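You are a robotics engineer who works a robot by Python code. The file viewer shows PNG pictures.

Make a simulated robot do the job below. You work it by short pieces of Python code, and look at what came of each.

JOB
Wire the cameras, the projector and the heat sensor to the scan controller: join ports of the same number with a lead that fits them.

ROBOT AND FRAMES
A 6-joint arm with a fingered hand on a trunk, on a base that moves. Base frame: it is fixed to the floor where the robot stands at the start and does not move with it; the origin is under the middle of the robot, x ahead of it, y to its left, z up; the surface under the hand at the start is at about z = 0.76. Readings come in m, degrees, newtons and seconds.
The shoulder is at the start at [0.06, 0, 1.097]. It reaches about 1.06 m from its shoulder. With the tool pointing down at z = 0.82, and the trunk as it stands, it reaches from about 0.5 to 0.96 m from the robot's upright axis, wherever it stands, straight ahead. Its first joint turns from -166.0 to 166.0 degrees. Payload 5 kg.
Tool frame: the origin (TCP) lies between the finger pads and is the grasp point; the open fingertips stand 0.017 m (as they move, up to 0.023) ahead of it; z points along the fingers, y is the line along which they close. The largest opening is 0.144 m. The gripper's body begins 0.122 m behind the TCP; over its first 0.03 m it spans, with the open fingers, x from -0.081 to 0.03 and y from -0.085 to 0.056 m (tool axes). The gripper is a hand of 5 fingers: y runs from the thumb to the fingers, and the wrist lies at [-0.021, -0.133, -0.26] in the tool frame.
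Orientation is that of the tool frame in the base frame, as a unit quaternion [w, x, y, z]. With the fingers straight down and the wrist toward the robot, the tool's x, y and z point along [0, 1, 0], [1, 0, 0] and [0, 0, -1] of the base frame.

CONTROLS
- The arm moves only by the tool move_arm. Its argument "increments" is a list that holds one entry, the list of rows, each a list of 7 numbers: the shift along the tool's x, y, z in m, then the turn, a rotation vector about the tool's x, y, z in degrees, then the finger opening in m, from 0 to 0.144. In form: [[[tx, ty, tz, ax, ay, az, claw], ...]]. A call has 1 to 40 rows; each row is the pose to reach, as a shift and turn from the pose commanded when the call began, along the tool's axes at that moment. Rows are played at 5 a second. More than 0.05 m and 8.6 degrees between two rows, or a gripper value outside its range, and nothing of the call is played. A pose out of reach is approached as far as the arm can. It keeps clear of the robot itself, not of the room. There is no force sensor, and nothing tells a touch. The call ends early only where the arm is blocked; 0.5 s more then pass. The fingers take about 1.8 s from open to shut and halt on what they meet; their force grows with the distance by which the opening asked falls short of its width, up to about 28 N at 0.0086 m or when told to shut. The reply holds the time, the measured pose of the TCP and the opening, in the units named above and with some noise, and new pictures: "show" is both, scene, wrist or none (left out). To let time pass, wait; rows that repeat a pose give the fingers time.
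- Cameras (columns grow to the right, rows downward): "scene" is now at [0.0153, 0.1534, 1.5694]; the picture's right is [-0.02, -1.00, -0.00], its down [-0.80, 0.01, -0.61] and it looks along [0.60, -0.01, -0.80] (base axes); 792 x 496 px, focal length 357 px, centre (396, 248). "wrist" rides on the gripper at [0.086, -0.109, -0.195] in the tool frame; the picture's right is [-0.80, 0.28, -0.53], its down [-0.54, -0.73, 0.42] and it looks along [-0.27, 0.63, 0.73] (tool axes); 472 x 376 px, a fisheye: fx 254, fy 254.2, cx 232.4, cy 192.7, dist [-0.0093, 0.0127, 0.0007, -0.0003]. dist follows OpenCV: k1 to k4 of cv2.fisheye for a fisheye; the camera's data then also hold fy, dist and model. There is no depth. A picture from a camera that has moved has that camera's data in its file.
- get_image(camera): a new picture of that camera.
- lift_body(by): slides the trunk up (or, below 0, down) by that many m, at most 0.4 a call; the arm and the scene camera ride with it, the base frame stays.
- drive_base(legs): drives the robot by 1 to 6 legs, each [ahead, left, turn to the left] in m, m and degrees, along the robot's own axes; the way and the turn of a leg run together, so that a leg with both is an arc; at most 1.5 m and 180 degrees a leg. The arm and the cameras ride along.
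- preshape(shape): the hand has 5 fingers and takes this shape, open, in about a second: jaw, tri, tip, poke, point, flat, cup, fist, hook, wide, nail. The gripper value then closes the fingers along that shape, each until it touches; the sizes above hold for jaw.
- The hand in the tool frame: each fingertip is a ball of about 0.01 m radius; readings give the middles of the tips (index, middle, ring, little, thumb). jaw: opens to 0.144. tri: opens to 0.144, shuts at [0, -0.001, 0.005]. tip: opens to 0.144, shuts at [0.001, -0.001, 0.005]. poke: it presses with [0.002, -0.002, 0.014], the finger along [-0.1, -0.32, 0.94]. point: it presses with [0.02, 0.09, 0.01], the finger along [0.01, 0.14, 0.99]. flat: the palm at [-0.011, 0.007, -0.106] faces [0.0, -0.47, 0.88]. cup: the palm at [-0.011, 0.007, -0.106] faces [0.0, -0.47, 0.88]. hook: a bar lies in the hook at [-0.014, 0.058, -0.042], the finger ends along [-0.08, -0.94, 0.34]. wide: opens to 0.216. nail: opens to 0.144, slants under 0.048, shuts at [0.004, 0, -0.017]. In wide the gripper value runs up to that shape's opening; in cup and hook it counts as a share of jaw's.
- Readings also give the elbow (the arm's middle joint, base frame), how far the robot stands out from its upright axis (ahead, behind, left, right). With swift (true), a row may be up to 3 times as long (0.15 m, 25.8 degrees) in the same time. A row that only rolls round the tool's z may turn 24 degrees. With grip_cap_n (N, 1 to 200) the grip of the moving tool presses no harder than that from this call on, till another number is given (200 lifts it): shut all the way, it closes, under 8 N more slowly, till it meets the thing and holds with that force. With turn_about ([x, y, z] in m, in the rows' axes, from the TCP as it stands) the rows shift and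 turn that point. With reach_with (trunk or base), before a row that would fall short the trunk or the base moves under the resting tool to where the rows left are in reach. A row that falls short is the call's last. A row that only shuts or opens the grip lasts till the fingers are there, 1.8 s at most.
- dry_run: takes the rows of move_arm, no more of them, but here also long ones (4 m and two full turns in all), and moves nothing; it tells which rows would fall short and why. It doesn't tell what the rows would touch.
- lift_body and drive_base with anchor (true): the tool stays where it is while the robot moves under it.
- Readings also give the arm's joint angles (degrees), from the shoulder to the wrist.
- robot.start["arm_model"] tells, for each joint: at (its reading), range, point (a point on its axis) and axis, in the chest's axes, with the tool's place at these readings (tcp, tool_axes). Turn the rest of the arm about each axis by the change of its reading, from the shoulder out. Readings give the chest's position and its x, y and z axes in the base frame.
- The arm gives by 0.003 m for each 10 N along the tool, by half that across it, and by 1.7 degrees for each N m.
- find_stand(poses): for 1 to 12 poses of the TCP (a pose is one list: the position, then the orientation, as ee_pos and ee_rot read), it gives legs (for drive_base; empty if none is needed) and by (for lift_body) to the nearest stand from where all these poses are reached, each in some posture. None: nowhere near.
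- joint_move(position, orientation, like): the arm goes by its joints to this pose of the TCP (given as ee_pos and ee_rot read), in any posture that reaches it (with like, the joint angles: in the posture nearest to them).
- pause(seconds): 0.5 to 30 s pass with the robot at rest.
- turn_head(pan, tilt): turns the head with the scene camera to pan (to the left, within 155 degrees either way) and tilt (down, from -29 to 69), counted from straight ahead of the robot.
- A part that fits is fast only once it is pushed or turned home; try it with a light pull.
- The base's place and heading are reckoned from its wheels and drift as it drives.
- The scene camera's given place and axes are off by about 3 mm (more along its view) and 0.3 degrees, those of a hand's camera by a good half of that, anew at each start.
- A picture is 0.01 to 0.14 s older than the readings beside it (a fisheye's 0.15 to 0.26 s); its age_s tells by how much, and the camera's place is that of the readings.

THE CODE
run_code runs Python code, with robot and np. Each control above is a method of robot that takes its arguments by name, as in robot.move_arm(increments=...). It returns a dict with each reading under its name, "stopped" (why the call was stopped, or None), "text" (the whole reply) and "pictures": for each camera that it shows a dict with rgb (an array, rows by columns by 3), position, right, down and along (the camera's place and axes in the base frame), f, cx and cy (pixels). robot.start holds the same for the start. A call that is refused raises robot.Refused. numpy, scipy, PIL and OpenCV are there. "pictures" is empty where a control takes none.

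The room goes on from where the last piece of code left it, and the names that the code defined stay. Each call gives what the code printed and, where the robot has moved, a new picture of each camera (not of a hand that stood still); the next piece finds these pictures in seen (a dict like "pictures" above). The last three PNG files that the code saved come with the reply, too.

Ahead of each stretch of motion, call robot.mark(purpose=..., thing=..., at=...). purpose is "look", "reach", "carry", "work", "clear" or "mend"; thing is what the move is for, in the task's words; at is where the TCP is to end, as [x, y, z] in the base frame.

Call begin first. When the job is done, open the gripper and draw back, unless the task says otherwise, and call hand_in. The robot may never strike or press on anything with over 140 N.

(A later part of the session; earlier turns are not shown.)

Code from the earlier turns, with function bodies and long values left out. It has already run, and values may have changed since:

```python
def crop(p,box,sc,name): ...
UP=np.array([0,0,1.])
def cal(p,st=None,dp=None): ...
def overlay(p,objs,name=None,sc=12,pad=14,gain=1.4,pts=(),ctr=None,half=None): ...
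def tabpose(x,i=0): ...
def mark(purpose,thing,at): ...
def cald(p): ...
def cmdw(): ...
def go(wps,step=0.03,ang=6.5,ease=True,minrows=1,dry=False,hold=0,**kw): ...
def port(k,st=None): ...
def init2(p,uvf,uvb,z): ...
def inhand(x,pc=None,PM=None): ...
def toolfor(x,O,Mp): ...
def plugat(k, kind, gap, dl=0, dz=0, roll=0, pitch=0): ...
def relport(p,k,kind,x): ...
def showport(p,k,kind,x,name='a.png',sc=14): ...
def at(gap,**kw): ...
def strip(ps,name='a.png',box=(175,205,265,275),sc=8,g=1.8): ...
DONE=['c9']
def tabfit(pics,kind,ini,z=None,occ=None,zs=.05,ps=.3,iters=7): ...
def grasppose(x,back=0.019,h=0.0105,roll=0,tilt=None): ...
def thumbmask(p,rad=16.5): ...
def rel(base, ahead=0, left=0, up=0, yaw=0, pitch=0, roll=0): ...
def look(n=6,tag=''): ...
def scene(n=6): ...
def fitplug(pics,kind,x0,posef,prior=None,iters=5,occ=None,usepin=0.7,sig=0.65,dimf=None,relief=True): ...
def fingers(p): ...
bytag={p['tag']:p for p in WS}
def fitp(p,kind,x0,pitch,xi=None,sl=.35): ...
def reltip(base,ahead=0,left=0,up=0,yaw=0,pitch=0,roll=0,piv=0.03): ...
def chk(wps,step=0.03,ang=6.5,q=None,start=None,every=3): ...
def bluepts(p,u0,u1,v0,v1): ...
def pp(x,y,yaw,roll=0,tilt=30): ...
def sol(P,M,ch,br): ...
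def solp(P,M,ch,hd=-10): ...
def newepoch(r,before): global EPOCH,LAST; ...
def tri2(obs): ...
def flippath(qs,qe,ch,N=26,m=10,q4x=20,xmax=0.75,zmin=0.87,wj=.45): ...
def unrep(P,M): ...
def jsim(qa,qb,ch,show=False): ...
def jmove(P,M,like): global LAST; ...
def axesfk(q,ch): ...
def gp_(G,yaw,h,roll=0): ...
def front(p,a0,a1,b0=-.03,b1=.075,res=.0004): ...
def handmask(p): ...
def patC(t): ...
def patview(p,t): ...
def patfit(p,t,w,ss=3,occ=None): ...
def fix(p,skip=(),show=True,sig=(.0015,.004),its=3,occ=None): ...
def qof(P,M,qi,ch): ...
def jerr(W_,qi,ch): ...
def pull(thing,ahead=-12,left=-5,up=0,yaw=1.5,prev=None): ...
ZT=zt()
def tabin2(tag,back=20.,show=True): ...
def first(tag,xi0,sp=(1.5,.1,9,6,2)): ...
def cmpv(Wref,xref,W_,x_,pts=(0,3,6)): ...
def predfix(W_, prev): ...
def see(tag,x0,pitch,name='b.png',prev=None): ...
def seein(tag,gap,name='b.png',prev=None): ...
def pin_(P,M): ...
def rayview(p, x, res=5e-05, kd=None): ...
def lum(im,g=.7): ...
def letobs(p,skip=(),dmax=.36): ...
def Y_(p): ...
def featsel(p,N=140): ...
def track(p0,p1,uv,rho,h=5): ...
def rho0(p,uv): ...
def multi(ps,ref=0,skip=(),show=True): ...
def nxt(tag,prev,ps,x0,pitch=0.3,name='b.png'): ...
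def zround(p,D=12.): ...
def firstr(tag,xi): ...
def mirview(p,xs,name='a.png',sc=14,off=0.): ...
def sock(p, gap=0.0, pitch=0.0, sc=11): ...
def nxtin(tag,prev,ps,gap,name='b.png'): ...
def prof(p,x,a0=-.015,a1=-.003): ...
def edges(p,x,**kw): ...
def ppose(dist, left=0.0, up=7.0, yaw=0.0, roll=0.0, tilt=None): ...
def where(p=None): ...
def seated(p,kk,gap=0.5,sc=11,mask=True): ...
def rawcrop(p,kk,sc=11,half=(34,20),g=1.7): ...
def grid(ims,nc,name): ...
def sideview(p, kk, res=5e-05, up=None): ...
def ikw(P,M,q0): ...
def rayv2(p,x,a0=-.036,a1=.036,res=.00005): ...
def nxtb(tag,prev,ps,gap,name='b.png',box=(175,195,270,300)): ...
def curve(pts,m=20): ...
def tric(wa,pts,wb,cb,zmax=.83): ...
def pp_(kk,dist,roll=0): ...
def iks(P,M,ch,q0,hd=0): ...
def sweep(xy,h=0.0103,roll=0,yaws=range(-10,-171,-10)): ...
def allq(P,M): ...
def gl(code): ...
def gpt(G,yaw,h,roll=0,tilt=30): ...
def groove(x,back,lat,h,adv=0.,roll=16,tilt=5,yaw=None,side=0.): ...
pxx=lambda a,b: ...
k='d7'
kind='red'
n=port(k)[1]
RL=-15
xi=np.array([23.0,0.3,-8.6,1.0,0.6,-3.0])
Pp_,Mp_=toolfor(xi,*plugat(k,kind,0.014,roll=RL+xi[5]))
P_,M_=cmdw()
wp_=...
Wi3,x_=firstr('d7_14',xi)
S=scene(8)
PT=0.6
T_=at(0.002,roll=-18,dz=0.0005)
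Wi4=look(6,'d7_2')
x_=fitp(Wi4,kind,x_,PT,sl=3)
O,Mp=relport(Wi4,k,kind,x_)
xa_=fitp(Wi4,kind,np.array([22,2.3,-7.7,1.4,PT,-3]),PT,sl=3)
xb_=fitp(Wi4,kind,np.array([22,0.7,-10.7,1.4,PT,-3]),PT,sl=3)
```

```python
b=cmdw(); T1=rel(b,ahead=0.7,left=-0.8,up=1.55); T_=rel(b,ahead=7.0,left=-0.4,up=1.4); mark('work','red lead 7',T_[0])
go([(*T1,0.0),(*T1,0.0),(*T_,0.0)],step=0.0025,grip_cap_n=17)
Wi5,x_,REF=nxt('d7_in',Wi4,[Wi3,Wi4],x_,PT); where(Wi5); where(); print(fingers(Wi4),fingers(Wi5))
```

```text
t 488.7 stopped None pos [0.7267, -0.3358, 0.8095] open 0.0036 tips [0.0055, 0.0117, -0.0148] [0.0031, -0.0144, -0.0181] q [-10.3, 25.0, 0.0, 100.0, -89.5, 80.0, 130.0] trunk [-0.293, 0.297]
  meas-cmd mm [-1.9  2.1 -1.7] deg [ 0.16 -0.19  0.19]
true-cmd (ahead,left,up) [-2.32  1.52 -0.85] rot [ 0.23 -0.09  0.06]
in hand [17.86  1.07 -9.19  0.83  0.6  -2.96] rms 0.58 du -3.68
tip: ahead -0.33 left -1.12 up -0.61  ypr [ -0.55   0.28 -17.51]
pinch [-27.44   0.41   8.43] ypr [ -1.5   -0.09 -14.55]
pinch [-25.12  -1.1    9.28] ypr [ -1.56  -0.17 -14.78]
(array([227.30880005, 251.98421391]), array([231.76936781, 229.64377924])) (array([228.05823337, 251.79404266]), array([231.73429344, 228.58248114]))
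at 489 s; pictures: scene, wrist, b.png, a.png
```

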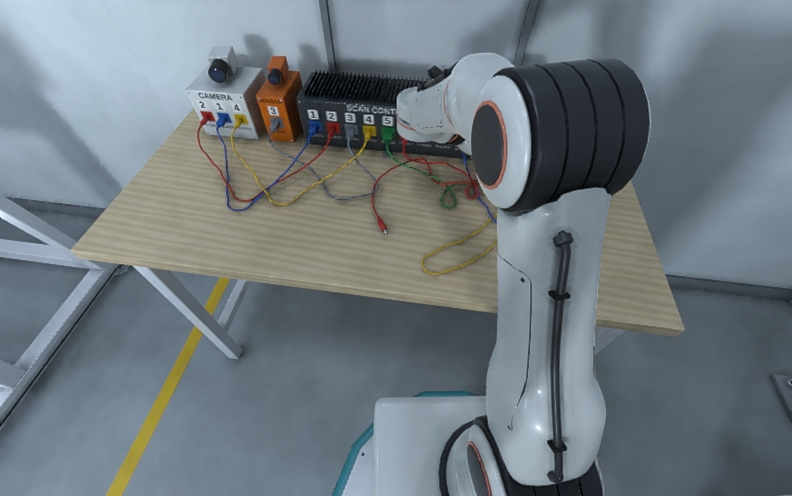

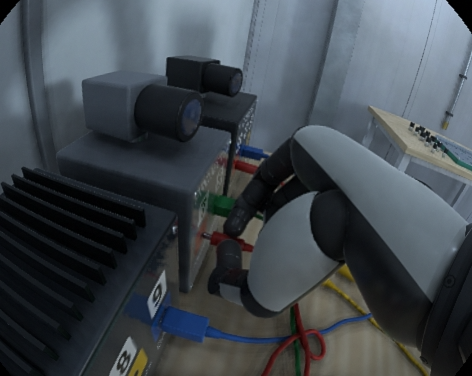

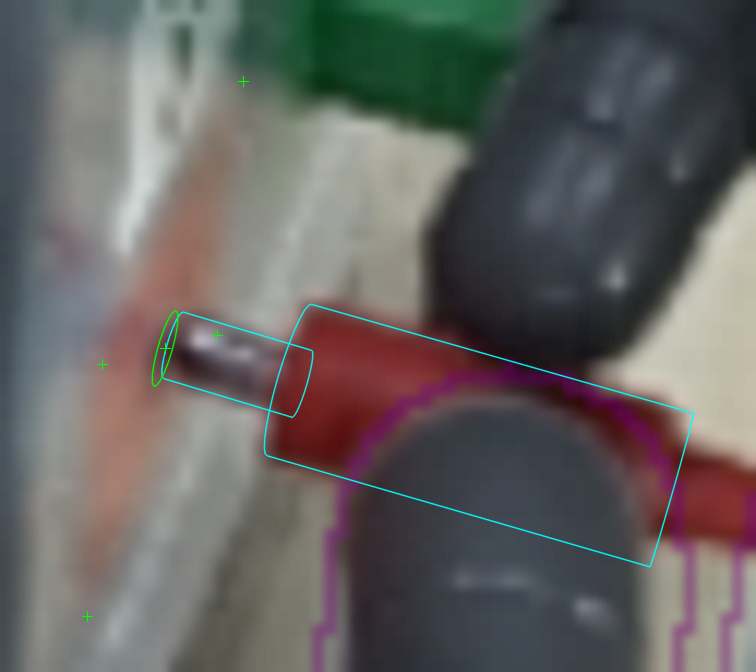

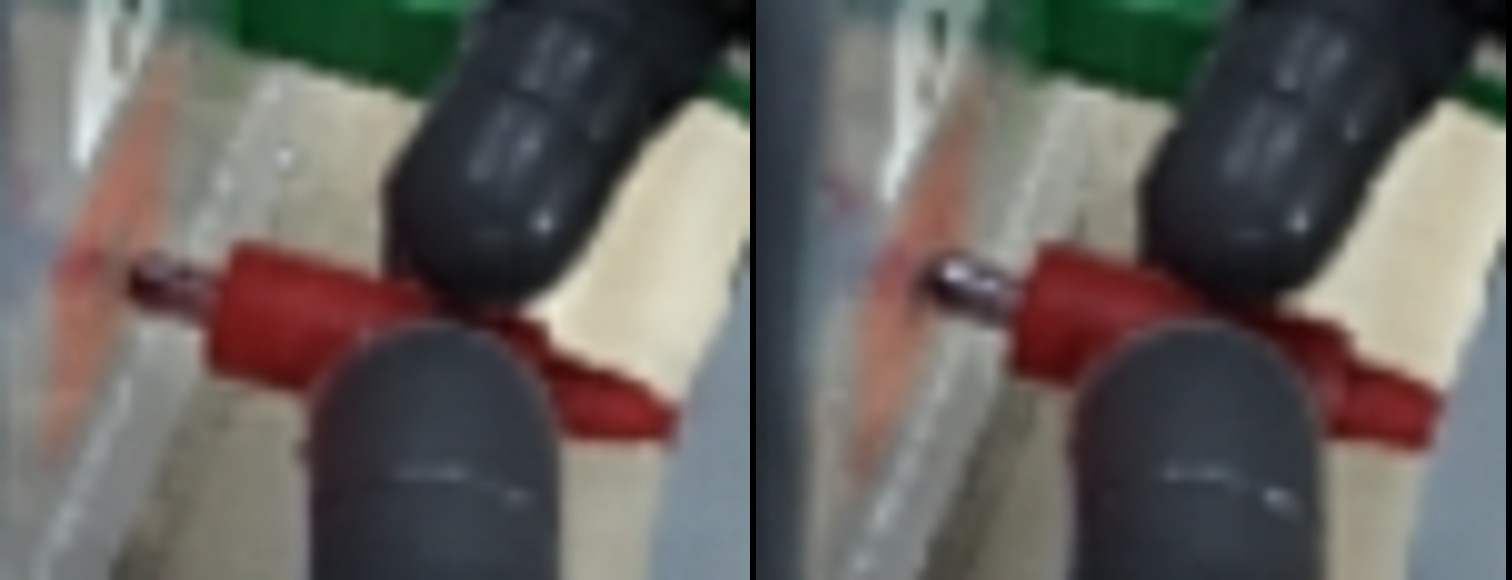

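```python
for zz in (-8,-9.2,-10.5,-11.5,-12.5):
    x_2=fitp(Wi5,kind,np.array([18,1.0+(zz+9.2)*.54,zz,1,PT,-3]),PT,sl=3); relport(Wi5,k,kind,x_2)
strip([bytag['d6_1'],Wi4,bytag['c6_2']],'a.png',box=(195,212,255,262),sc=10,g=2.2)
def dfit(p):
    # free diameter: a check of the distance along the view ray
    w=cald(p); out=[]
    for zz in (-6,-8,-10,-12,-14):
        x,sd,rms=fitplug([w],'red',[20,1+(zz+9)*.54,zz,1,.6,-3],lambda x,i:inhand(x,w),prior=lambda x:[(x[2]-zz)*25,(x[4]-.6)*20,(x[5]+3)*2],iters=7,occ=[thumbmask(p)]); out.append((zz,round(x[1],2),round(rms,3)))
    print(p['tag'],out)
for p_ in (bytag['d6_14'],bytag['d6_1'],Wi3,Wi4): dfit(p_)
```

```text
in hand [17.65  1.74 -8.    0.75  0.6  -3.  ] rms 0.58 du -3.68
tip: ahead -0.52 left -0.21 up 0.39  ypr [ -0.62   0.3  -17.55]
in hand [17.86  1.07 -9.2   0.83  0.6  -3.  ] rms 0.58 du -3.68
tip: ahead -0.33 left -1.12 up -0.61  ypr [ -0.55   0.28 -17.54]
in hand [ 18.14   0.29 -10.5    1.15   0.6   -3.  ] rms 0.59 du -3.68
tip: ahead -0.08 left -2.06 up -1.71  ypr [ -0.24   0.2  -17.55]
in hand [ 18.33  -0.27 -11.5    1.23   0.6   -3.  ] rms 0.59 du -3.68
tip: ahead 0.08 left -2.82 up -2.54  ypr [ -0.16   0.18 -17.54]
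in hand [ 18.51  -0.84 -12.5    1.32   0.6   -3.  ] rms 0.58 du -3.68
tip: ahead 0.24 left -3.57 up -3.38  ypr [ -0.08   0.16 -17.54]
d6_14 [(-6, np.float64(2.0), np.float64(0.551)), (-8, np.float64(0.82), np.float64(0.544)), (-10, np.float64(-0.31), np.float64(0.527)), (-12, np.float64(-1.47), np.float64(0.52)), (-14, np.float64(-2.6), np.float64(0.526))]
d6_1 [(-6, np.float64(1.98), np.float64(0.562)), (-8, np.float64(0.79), np.float64(0.562)), (-10, np.float64(-0.35), np.float64(0.547)), (-12, np.float64(-1.51), np.float64(0.545)), (-14, np.float64(-2.64), np.float64(0.548))]
d7_14 [(-6, np.float64(3.57), np.float64(0.64)), (-8, np.float64(2.46), np.float64(0.635)), (-10, np.float64(1.35), np.float64(0.635)), (-12, np.float64(0.25), np.float64(0.635)), (-14, np.float64(-1.0), np.float64(0.66))]
d7_2 [(-6, np.float64(3.57), np.float64(0.521)), (-8, np.float64(2.64), np.float64(0.565)), (-10, np.float64(1.43), np.float64(0.525)), (-12, np.float64(0.42), np.float64(0.565)), (-14, np.float64(-0.8), np.float64(0.563))]
at 489 s; pictures: a.png
```

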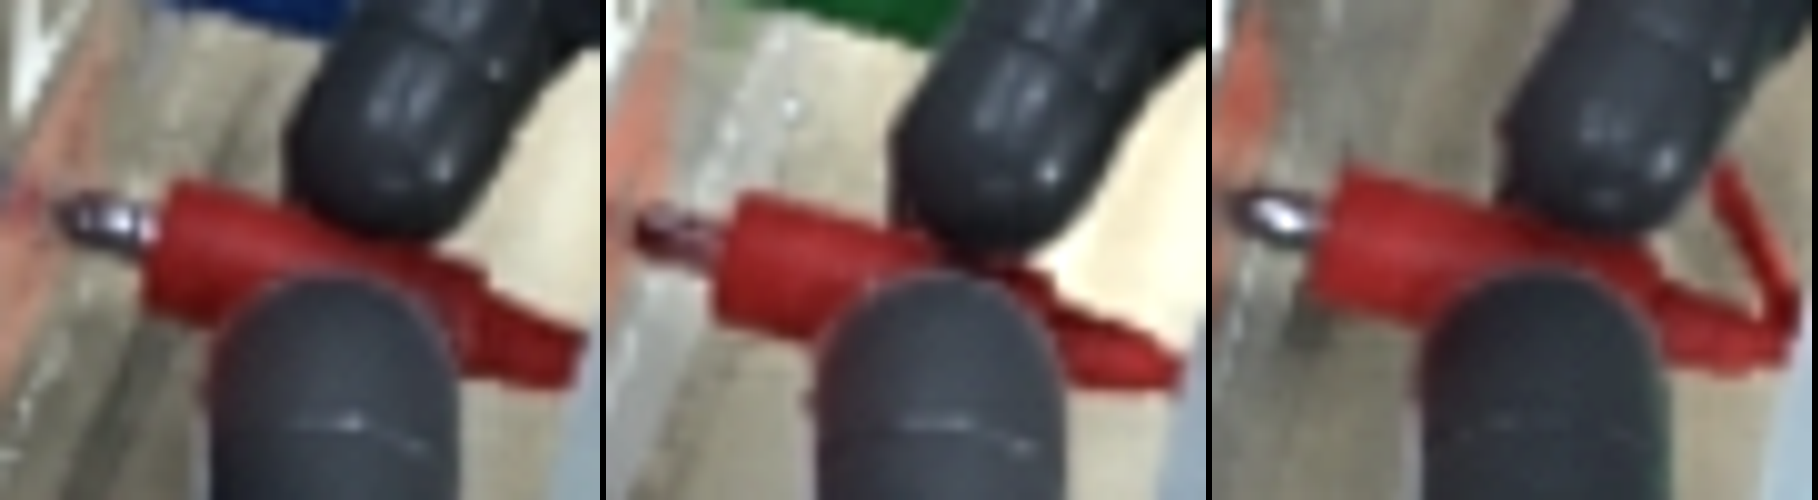

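```python
b=cmdw(); T1=rel(b,ahead=-3.0); T_=rel(b,ahead=-3.2,left=1.9,up=1.9); mark('mend','red lead 7',T_[0])
go([(*T1,0.0),(*T_,0.0)],step=0.003,hold=1,grip_cap_n=15)
x0_=np.array([18.5,0.8,-10.4,1,-1.5,-3]); PT=-1.5
Wi6,x_,REF=nxt('d7_re',Wi5,[Wi3,Wi4,Wi5],x0_,PT); where(Wi6); where(); print(fingers(Wi6))
```

```text
t 489.5 stopped None pos [0.7251, -0.333, 0.8124] open 0.0034 tips [0.0055, 0.0117, -0.0148] [0.0031, -0.0144, -0.0181] q [-10.6, 24.6, 0.0, 100.2, -89.5, 80.3, 129.9] trunk [-0.293, 0.297]
  meas-cmd mm [-0.7  2.4 -0.7] deg [ 0.13 -0.17  0.3 ]
true-cmd (ahead,left,up) [-0.21  0.88 -1.05] rot [ 0.12 -0.21  0.18]
in hand [ 18.75   0.45 -10.4   -2.35  -1.5   -3.01] rms 0.66 du -4.57
tip: ahead -0.61 left -2.50 up -0.45  ypr [ -4.04  -0.82 -17.66]
pinch [-28.54   1.67  10.13] ypr [ -1.38   0.03 -14.66]
pinch [-28.32   0.8   11.18] ypr [ -1.56  -0.17 -14.78]
(array([227.32805426, 251.66305426]), array([231.90179825, 229.02585094]))
at 490 s; pictures: scene, wrist, b.png, a.png
```

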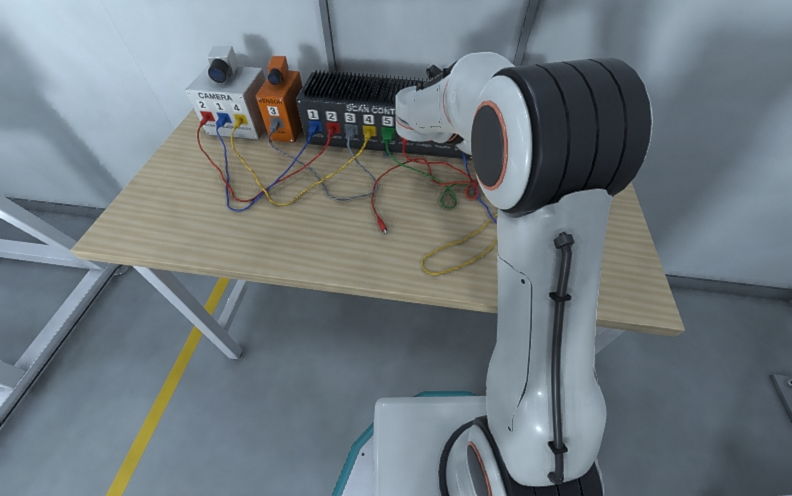

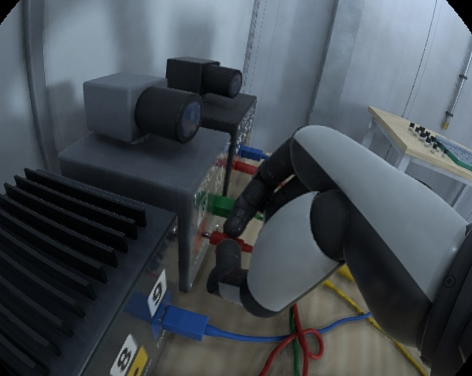

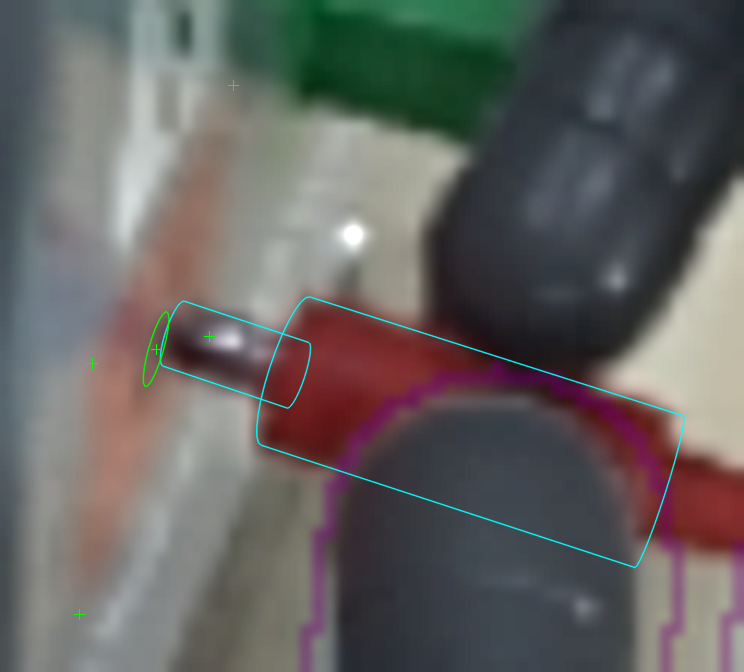

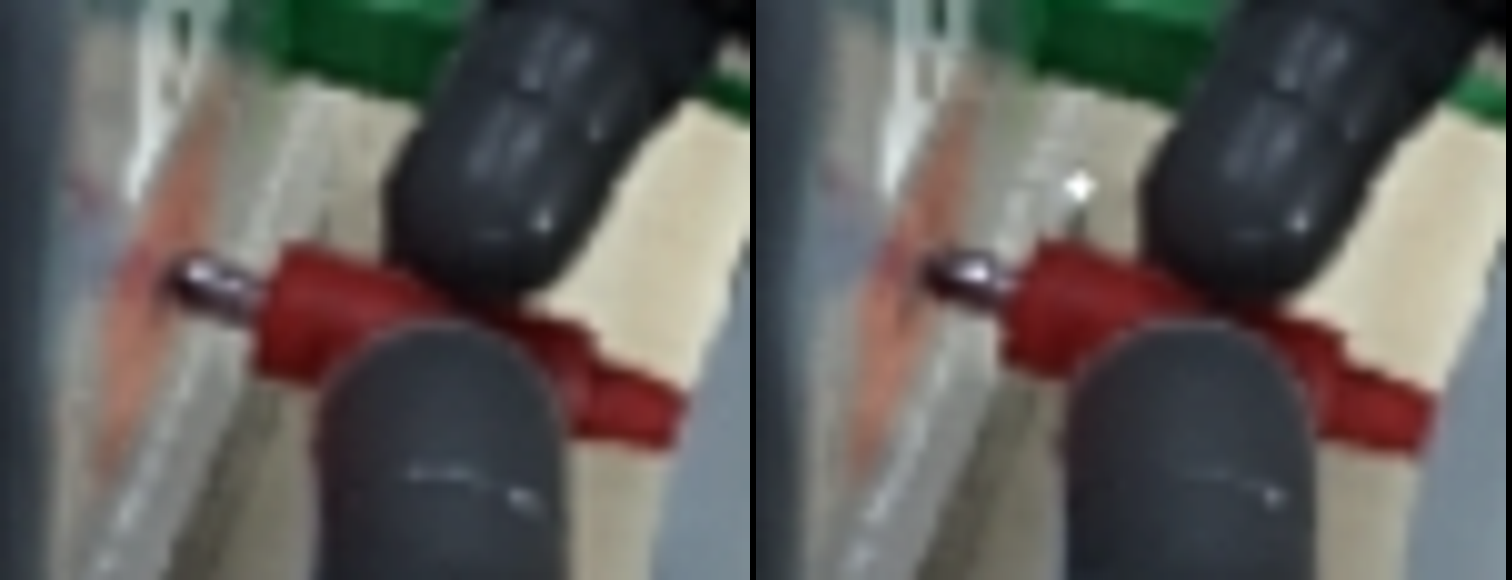

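```python
b0=cmdw(); T0=rel(b0,ahead=-1.3); b=reltip(T0,left=2.1,yaw=1.5,piv=0.028)
go([(*T0,0.0),(*b,0.0)],step=0.003,hold=1,grip_cap_n=15)
Wi7,x_,REF=nxt('d7_re2',Wi6,[Wi3,Wi4,Wi6],x_,PT); where(Wi7); where(); print(fingers(Wi7))
```

```text
t 490.1 stopped None pos [0.7235, -0.3319, 0.8125] open 0.0035 tips [0.0055, 0.0117, -0.0148] [0.0031, -0.0144, -0.0181] q [-10.6, 23.7, 0.0, 101.6, -89.7, 78.7, 130.3] trunk [-0.293, 0.297]
  meas-cmd mm [-1.5  1.9 -0.6] deg [0.09 0.07 0.43]
true-cmd (ahead,left,up) [-0.    1.01 -0.6 ] rot [ 0.09 -0.13 -0.23]
in hand [ 18.89   0.59 -10.41  -2.26  -1.5   -3.01] rms 0.66 du -4.58
tip: ahead -1.48 left -0.30 up -0.10  ypr [ -2.86  -0.92 -17.69]
pinch [-29.62   3.17  10.57] ypr [ -0.29  -0.04 -14.69]
pinch [-29.61   2.17  11.18] ypr [ -0.06  -0.17 -14.78]
(array([227.27440408, 251.7848079 ]), array([231.85394468, 229.42515624]))
at 490 s; pictures: scene, wrist, b.png, a.png
```

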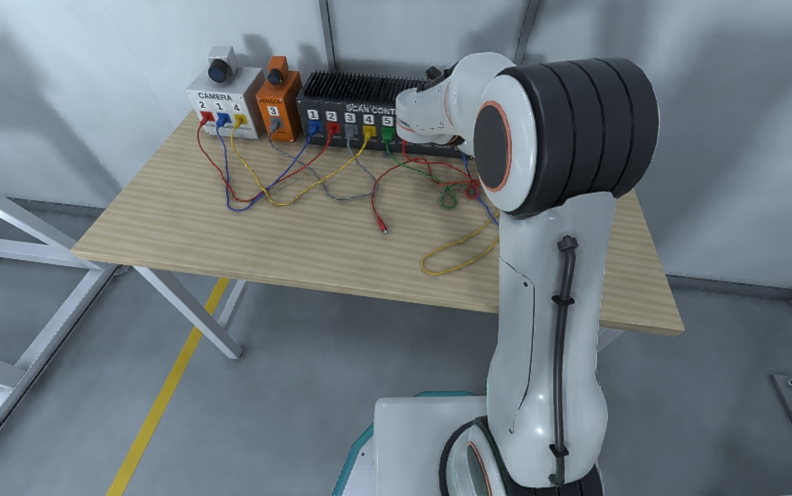

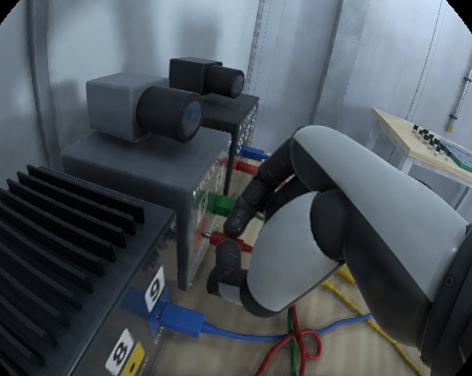

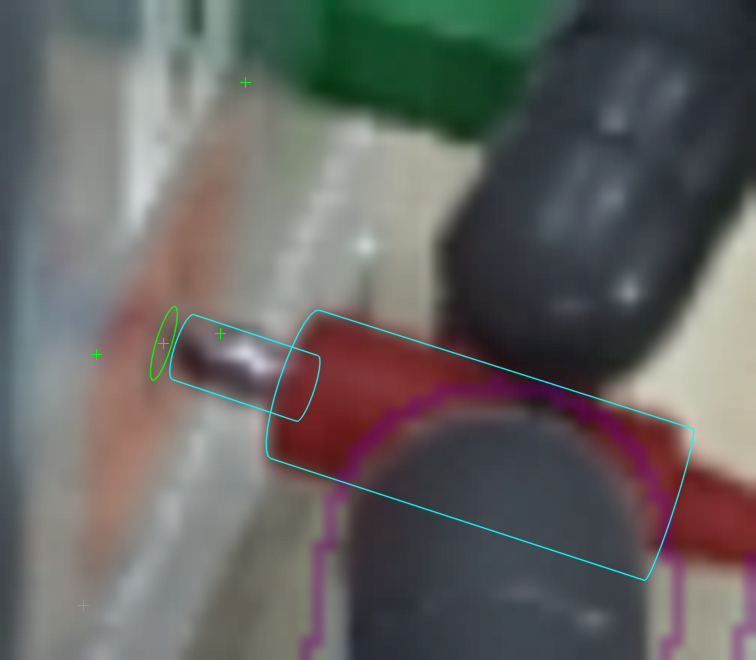

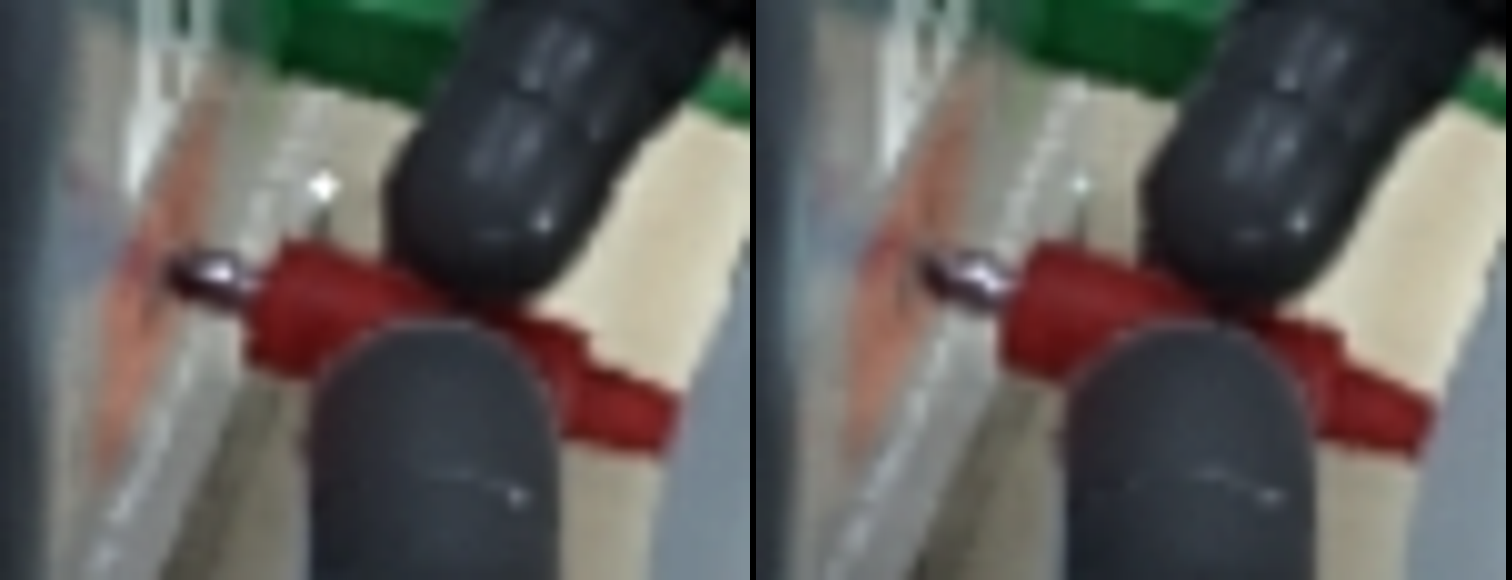

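```python
T_=rel(cmdw(),ahead=4.6,left=0.2,up=0.0); mark('work','red lead 7',T_[0])
go([(*T_,0.0)],step=0.0016,grip_cap_n=17)
Wi8,x_,REF=nxt('d7_in2',Wi7,[Wi3,Wi4,Wi7],x_,PT); where(Wi8); where(); print(fingers(Wi8))
```

```text
t 491.5 stopped None pos [0.7277, -0.3343, 0.8128] open 0.0035 tips [0.0055, 0.0117, -0.0148] [0.0031, -0.0144, -0.0181] q [-10.4, 24.2, 0.0, 100.7, -89.6, 78.7, 129.9] trunk [-0.293, 0.297]
  meas-cmd mm [-1.8  0.1 -0.3] deg [0.03 0.05 0.18]
true-cmd (ahead,left,up) [-1.75  0.89 -0.34] rot [ 0.21 -0.11  0.16]
in hand [ 18.69   0.53 -10.41  -2.03  -1.5   -3.02] rms 0.59 du -4.55
tip: ahead 1.19 left 0.06 up 0.14  ypr [ -2.24  -1.   -17.59]
pinch [-26.77   3.26  10.84] ypr [  0.1   -0.06 -14.57]
pinch [-25.01   2.37  11.18] ypr [ -0.06  -0.17 -14.78]
(array([227.35714217, 251.66420801]), array([231.91017806, 229.37844213]))
at 491 s; pictures: scene, wrist, b.png, a.png
```

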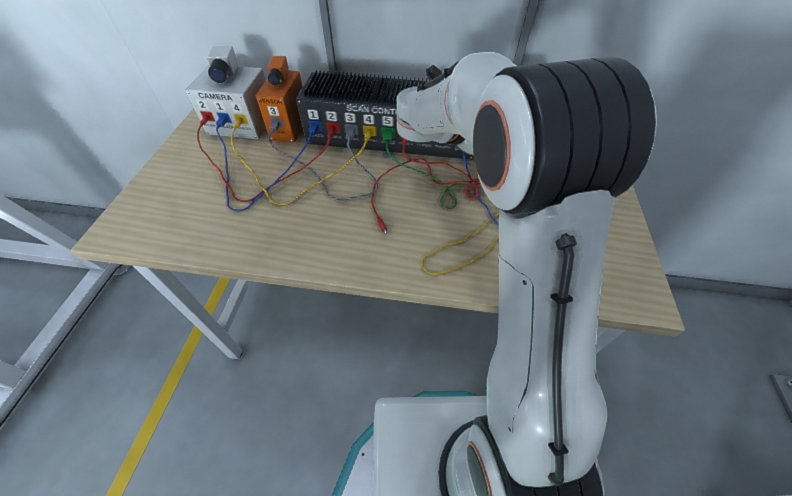

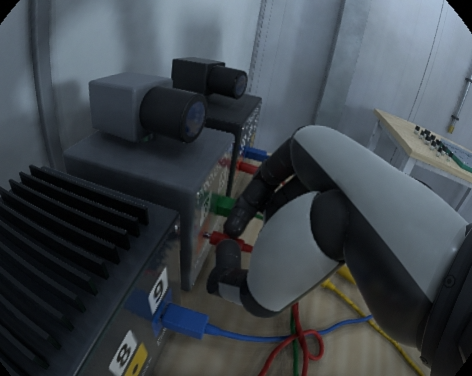

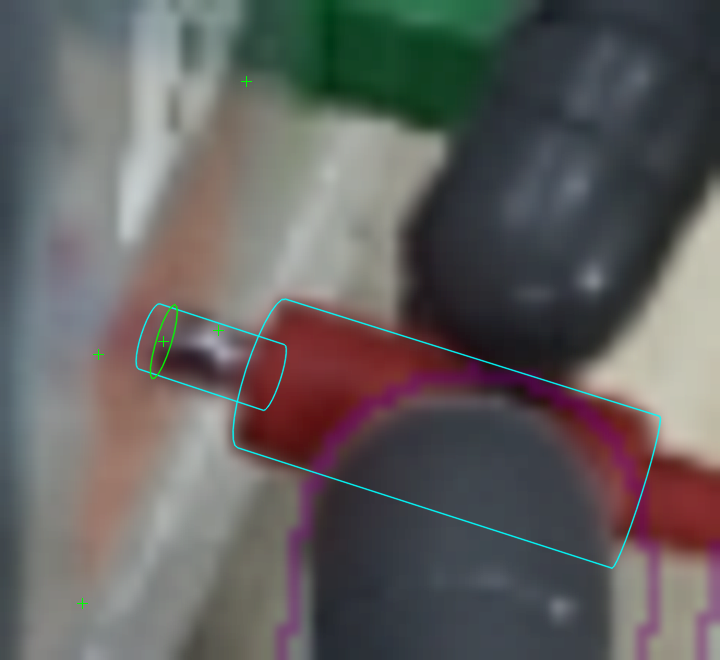

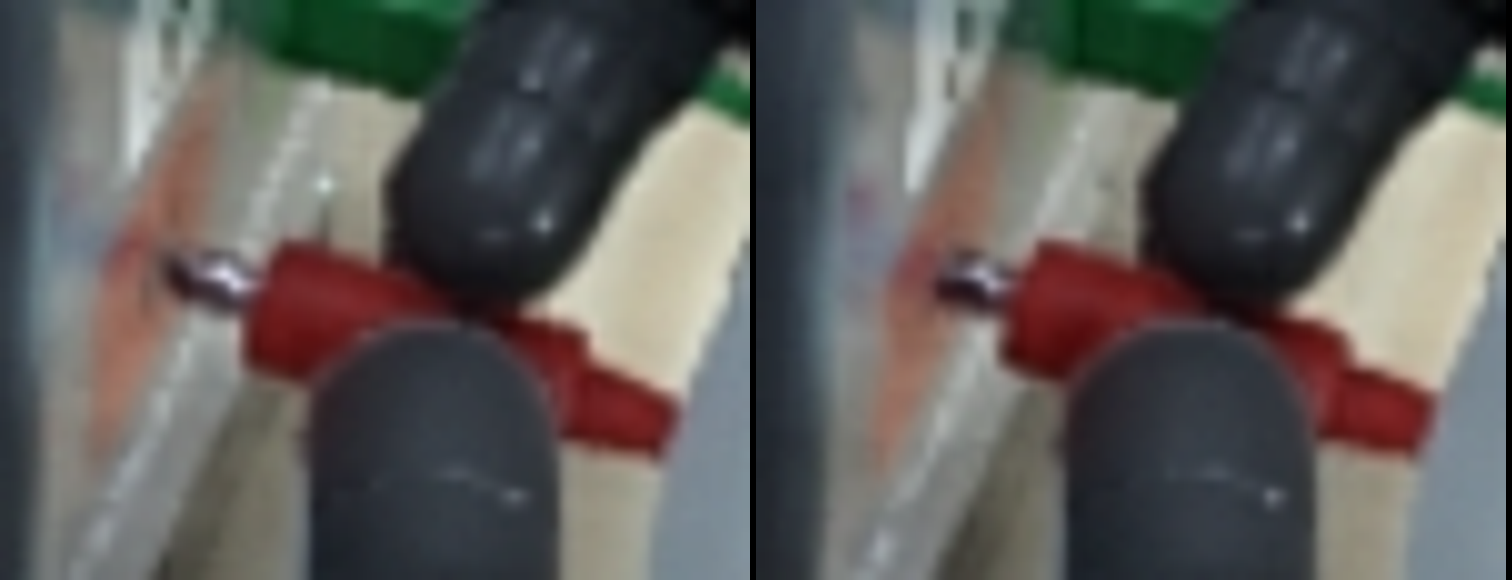

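```python
T_=rel(cmdw(),ahead=8.0,left=-0.3,up=-0.2); mark('work','red lead 7',T_[0])
go([(*T_,0.0)],step=0.002,grip_cap_n=19)
Wi9,xs_=nxtb('d7_in3',Wi8,[Wi4,Wi7,Wi8],2.0); where(); print(fingers(Wi9))
```

```text
t 493.3 stopped None pos [0.7344, -0.3358, 0.8126] open 0.0033 tips [0.0055, 0.0117, -0.0148] [0.0021, -0.0138, -0.0175] q [-10.2, 25.2, 0.0, 99.4, -89.5, 78.7, 129.5] trunk [-0.293, 0.297]
  meas-cmd mm [-2.9  0.3 -0.3] deg [0.03 0.05 0.18]
true-cmd (ahead,left,up) [-4.16  0.99 -0.63] rot [ 0.27 -0.1   0.08]
pinch [-21.17   3.05  10.35] ypr [  0.02  -0.07 -14.51]
socket: gap,left,up,ypr [ 4.25 -0.01  0.   -0.25  0.04 -0.1 ] | in hand [ 16.9  -0.3 -10.8  -0.3   0.   14.4] du -2.6
pinch [-17.01   2.07  10.98] ypr [ -0.06  -0.17 -14.78]
(array([229.14461388, 251.79276307]), array([231.74748046, 227.32732748]))
at 493 s; pictures: scene, wrist, b.png
```

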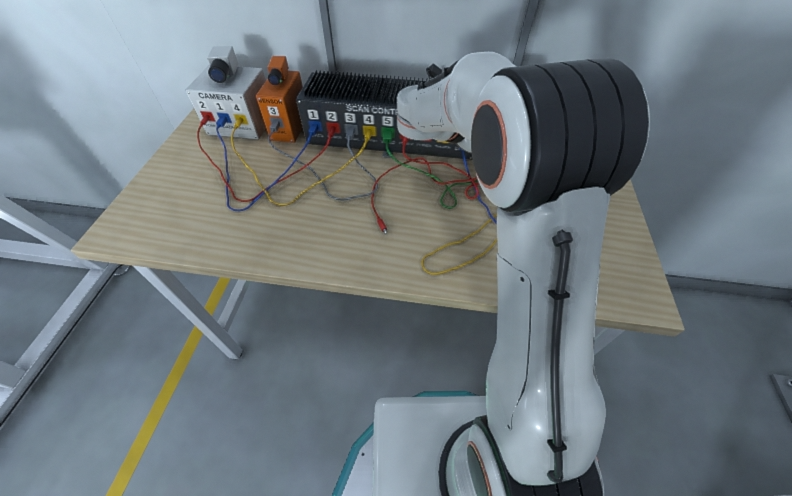

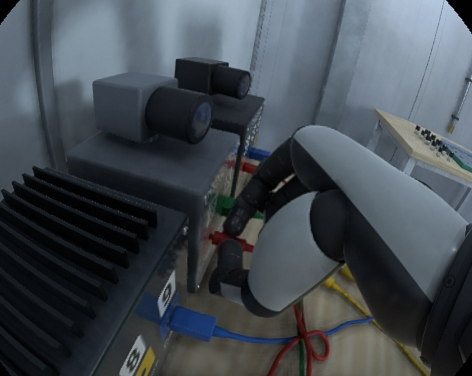

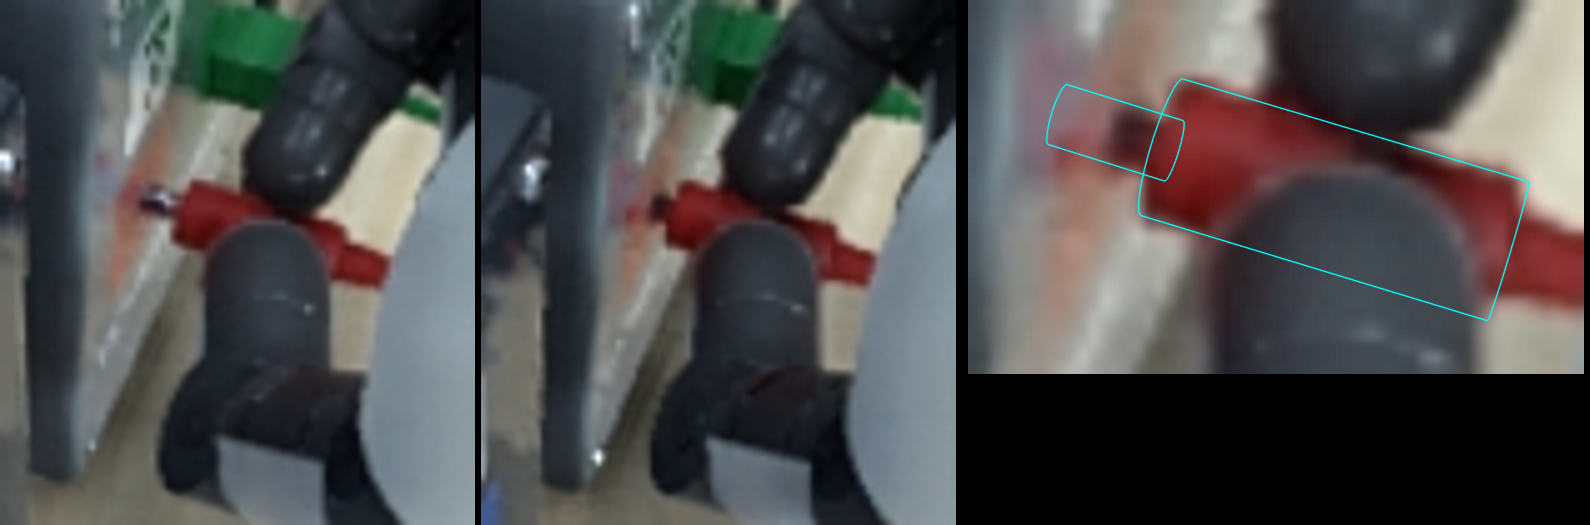

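```python
T_=rel(cmdw(),ahead=6.8,left=-0.2,up=-0.1,yaw=-0.5); mark('work','red lead 7',T_[0])
go([(*T_,0.0)],step=0.0025,grip_cap_n=20)
Wj3,xs_=nxtb('d7_home',Wi9,[Wi7,Wi8,Wi9],0.0); where(); print(fingers(Wj3))
```

```text
t 494.4 stopped None pos [0.7399, -0.3363, 0.8102] open 0.0039 tips [0.0055, 0.0117, -0.0148] [0.0029, -0.014, -0.0187] q [-10.0, 26.2, 0.0, 97.7, -89.1, 79.3, 128.5] trunk [-0.293, 0.297]
  meas-cmd mm [-4.   1.2 -2.6] deg [0.15 0.09 0.22]
true-cmd (ahead,left,up) [-6.24  1.38  0.01] rot [0.3  0.07 0.35]
pinch [-16.45   3.24  10.88] ypr [ -0.21  -0.24 -14.49]
socket: gap,left,up,ypr [-0.4  -0.02  0.02  0.81 -0.   -0.  ] | in hand [ 16.9  -0.7 -11.4   0.9   0.5  14.5] du -4.0
pinch [-10.21   1.87  10.88] ypr [ -0.56  -0.17 -14.78]
(array([227.85681711, 251.45053465]), array([231.82675464, 227.18310223]))
at 494 s; pictures: scene, wrist, b.png
```

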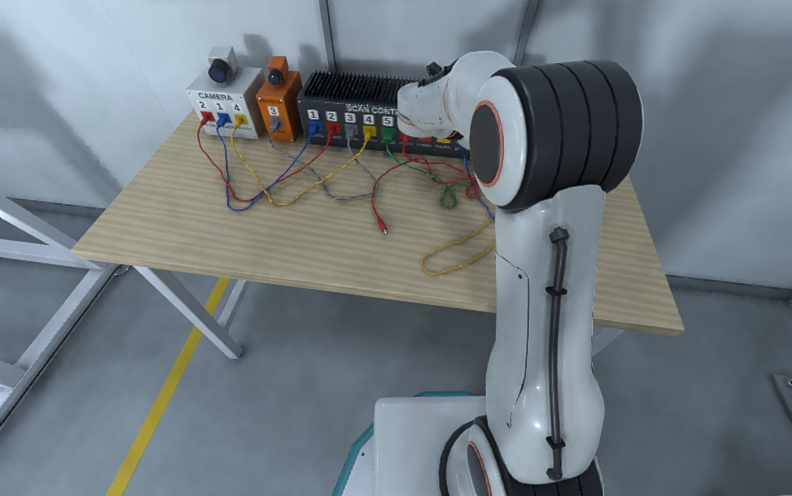

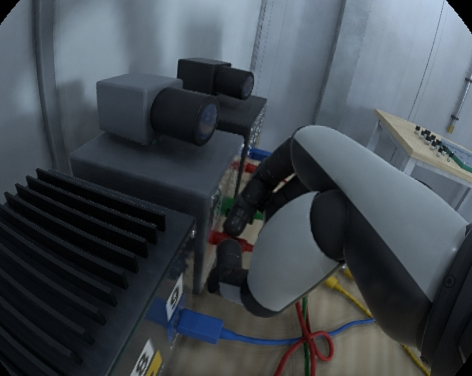

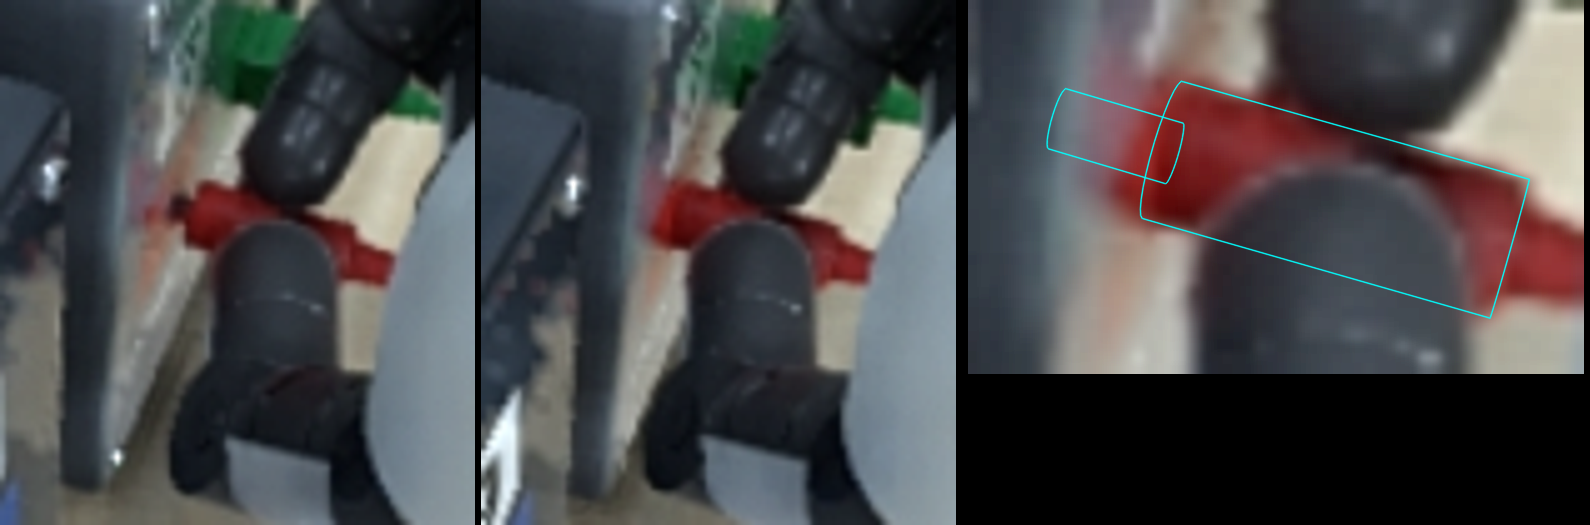

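```python
b=cmdw(); T_=rel(b,ahead=2.0); mark('work','red lead 7',T_[0])
go([(*T_,0.0)],step=0.0025,grip_cap_n=20)
Wj4,xs_=nxtb('d7_home2',Wj3,[Wi8,Wi9,Wj3],0.0,name='a.png'); print(fingers(Wj4))
T1=rel(b,ahead=-4,left=0.3); T_=rel(b,ahead=-10.0,left=0.3,up=0.2,yaw=0.5)
go([(*T1,0.0),(*T_,0.0)],step=0.004,grip_cap_n=3)
Wj5,xs_=nxtb('d7_pull',Wj4,[Wi8,Wi9,Wj4],0.0); where(); print(fingers(Wj5))
```

```text
t 494.8 stopped None pos [0.7394, -0.3361, 0.8118] open 0.0039 tips [0.0055, 0.0117, -0.0148] [0.0014, -0.014, -0.0175] q [-10.0, 26.4, 0.0, 97.5, -89.1, 79.5, 128.3] trunk [-0.293, 0.297]
  meas-cmd mm [-6.5  1.8 -1. ] deg [0.15 0.09 0.22]
true-cmd (ahead,left,up) [-6.71  1.37  0.27] rot [0.22 0.19 0.02]
pinch [-14.92   3.23  11.15] ypr [ -0.54  -0.37 -14.56]
socket: gap,left,up,ypr [-0.72 -0.03  0.03  1.92 -0.   -0.01] | in hand [ 15.8  -0.9 -11.7   2.3   1.   14.5] du -3.6
(array([228.07737286, 251.56049272]), array([231.71269845, 226.84309515]))
t 496.3 stopped None pos [0.7353, -0.3344, 0.8108] open 0.0049 tips [0.0055, 0.0117, -0.0148] [0.0052, -0.0148, -0.0183] q [-10.2, 25.3, 0.0, 99.1, -89.3, 79.1, 129.0] trunk [-0.293, 0.297]
  meas-cmd mm [ 1.1  1.  -2.2] deg [0.07 0.25 0.04]
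true-cmd (ahead,left,up) [0.5  1.45 0.29] rot [ 0.2   0.18 -0.06]
pinch [-19.71   3.61  11.37] ypr [ -0.12  -0.36 -14.59]
socket: gap,left,up,ypr [-1.05 -0.02  0.05 -1.16 -0.   -0.07] | in hand [ 20.9  -0.3 -11.8  -1.1   0.1  14.5] du -6.9
pinch [-20.21   2.17  11.08] ypr [ -0.06  -0.17 -14.78]
(array([225.01942217, 251.45459204]), array([231.89843416, 228.64764276]))
at 496 s; pictures: scene, wrist, a.png, b.png
```

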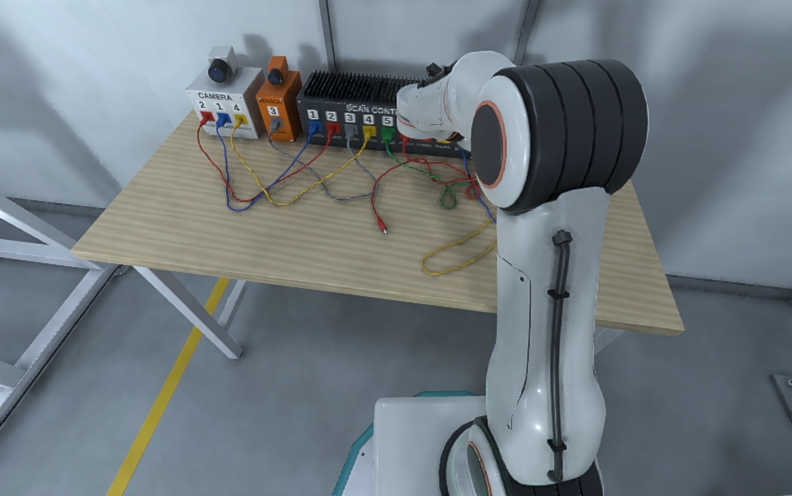

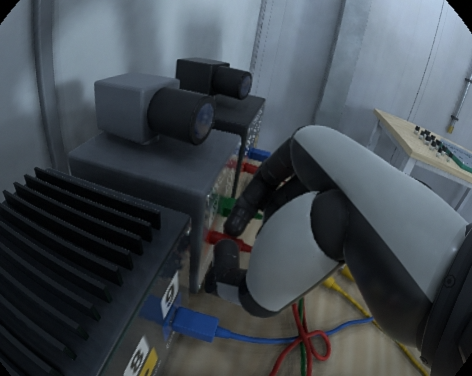

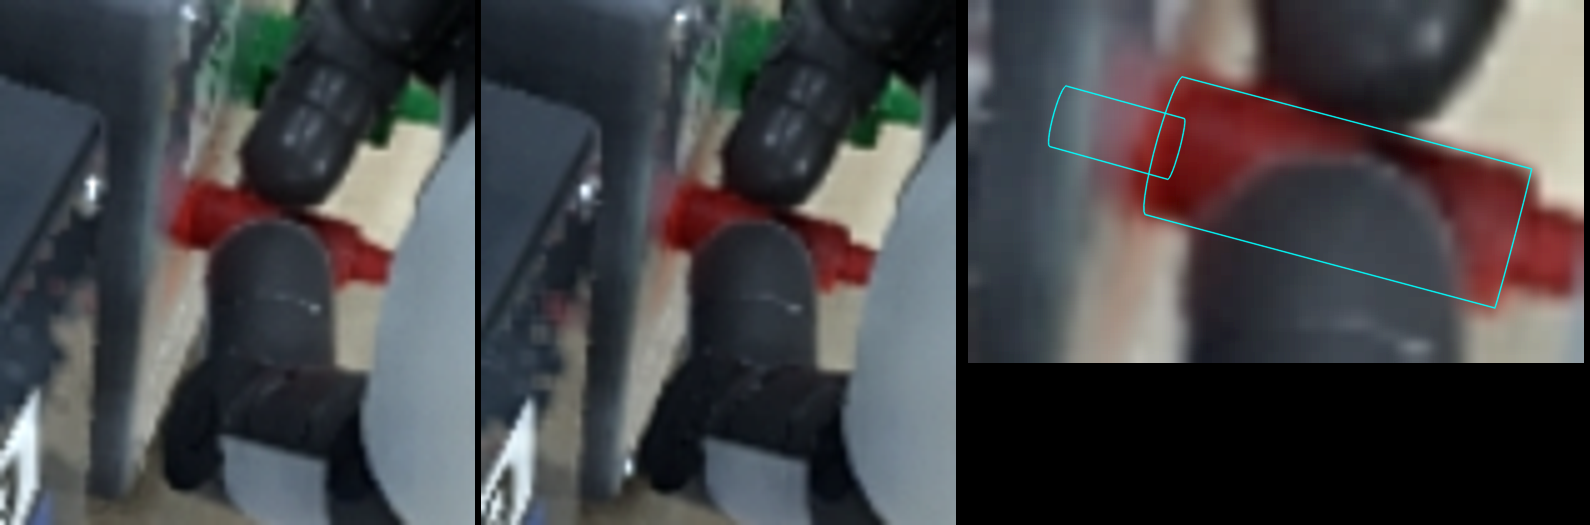

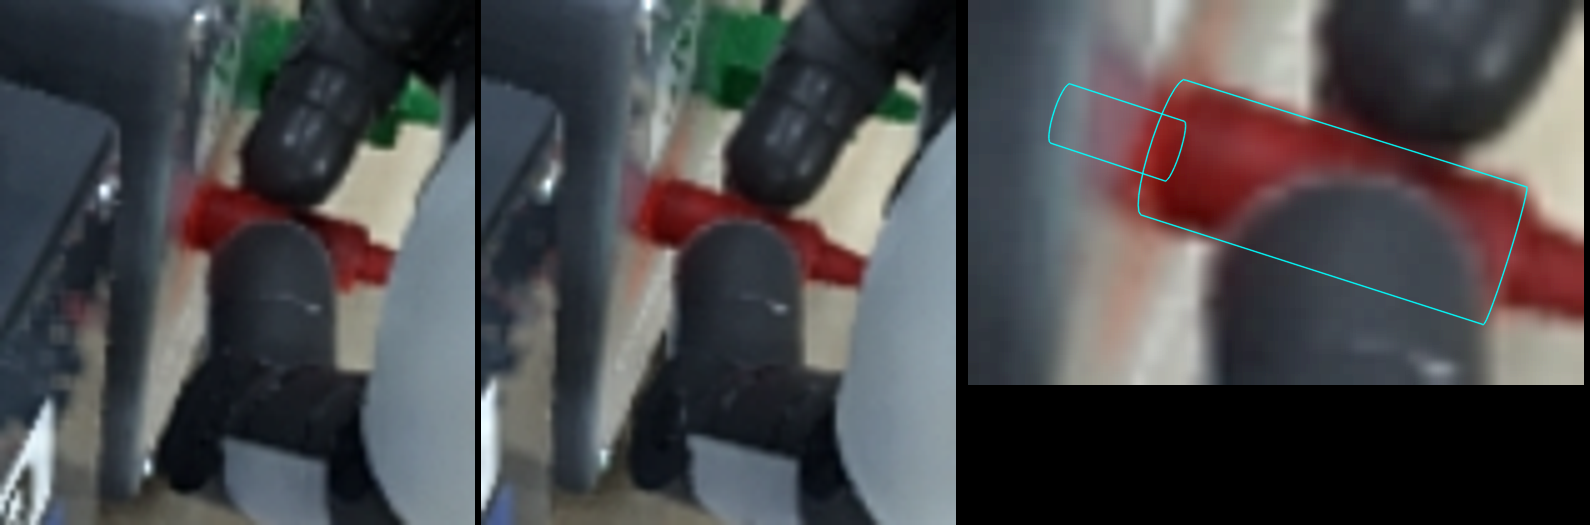

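```python
DONE.append('d7')
S=scene(12); s_=cal(S); iA,LA=init2(s_,(384.4,229.6),(380.0,220.3),ZT+.006); print(iA,LA)
xA=tabfit([s_],'red',iA); overlay(s_,[('red',*tabpose(xA))],'a.png',sc=22,pad=12)
xA[0]-=2.0; xA[3]%=360
b=cmdw(); U1=rel(b,ahead=1.0); U2=rel(b,ahead=-3,left=6,up=28)
Ph,Mh=grasppose(xA,0.036,0.036,4)
wp_=[(*U2,0.011,0.012),(*gpt((0.655,-0.265),12,0.115,3,26),0.018),(*gpt((0.595,-0.19),65,0.115,17,20),0.018),(*gpt((0.565,-0.115),125,0.09,14,22),0.018),(*gpt((0.56,-0.06),175,0.06,6,27),0.018),(Ph,Mh,0.018)]
q_=chk(wp_,step=0.03,ang=7.8); print(xA)
```

```text
[np.float64(528.6574400627334), np.float64(-48.77963426514725), np.float64(-160.4063672081124)] 0.028168275786707497
red table pose [ 527.99  -47.78  765.82 -159.15    0.04] sd [0.19 0.13 0.05 0.55 0.3 ] rms 1.37
0 [ 0.735 -0.328  0.819] [-10.  25.   0.  99. -89.  79. 128.] 
3 [ 0.722 -0.312  0.847] [ -9.  17.   0. 103. -83.  73. 123.] 
6 [ 0.656 -0.261  0.857] [ -5.  -1.   0. 117. -59.  51. 105.] 
9 [ 0.623 -0.227  0.857] [ -0.  -6.   0. 120. -33.  41.  67.] 
12 [ 0.599 -0.197  0.857] [  5.  -5.   0. 118.  -7.  46.  22.] 
15 [ 0.582 -0.168  0.855] [  7.  -2.   0. 114.   7.  54. -13.] 
18 [ 0.569 -0.141  0.844] [  7.   3.   0. 111.  13.  63. -42.] 
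21 [ 0.561 -0.115  0.832] [  4.  10.   0. 105.  13.  73. -65.] 
24 [ 0.557 -0.089  0.82 ] [  2.  19.   0.  96.  11.  87. -88.] 
27 [ 0.556 -0.065  0.805] [  -2.   28.    0.   86.    4.  102. -109.] 
30 [ 0.555 -0.044  0.786] [  -8.   39.    0.   74.  -10.  119. -129.] 
32 [ 0.554 -0.037  0.778] [ -11.   43.    0.   69.  -16.  126. -137.] 
rows 33 max joint step 15.8
[525.99364133 -47.78480734 765.82283408 200.84841021   0.03769742]
at 496 s; pictures: a.png
```

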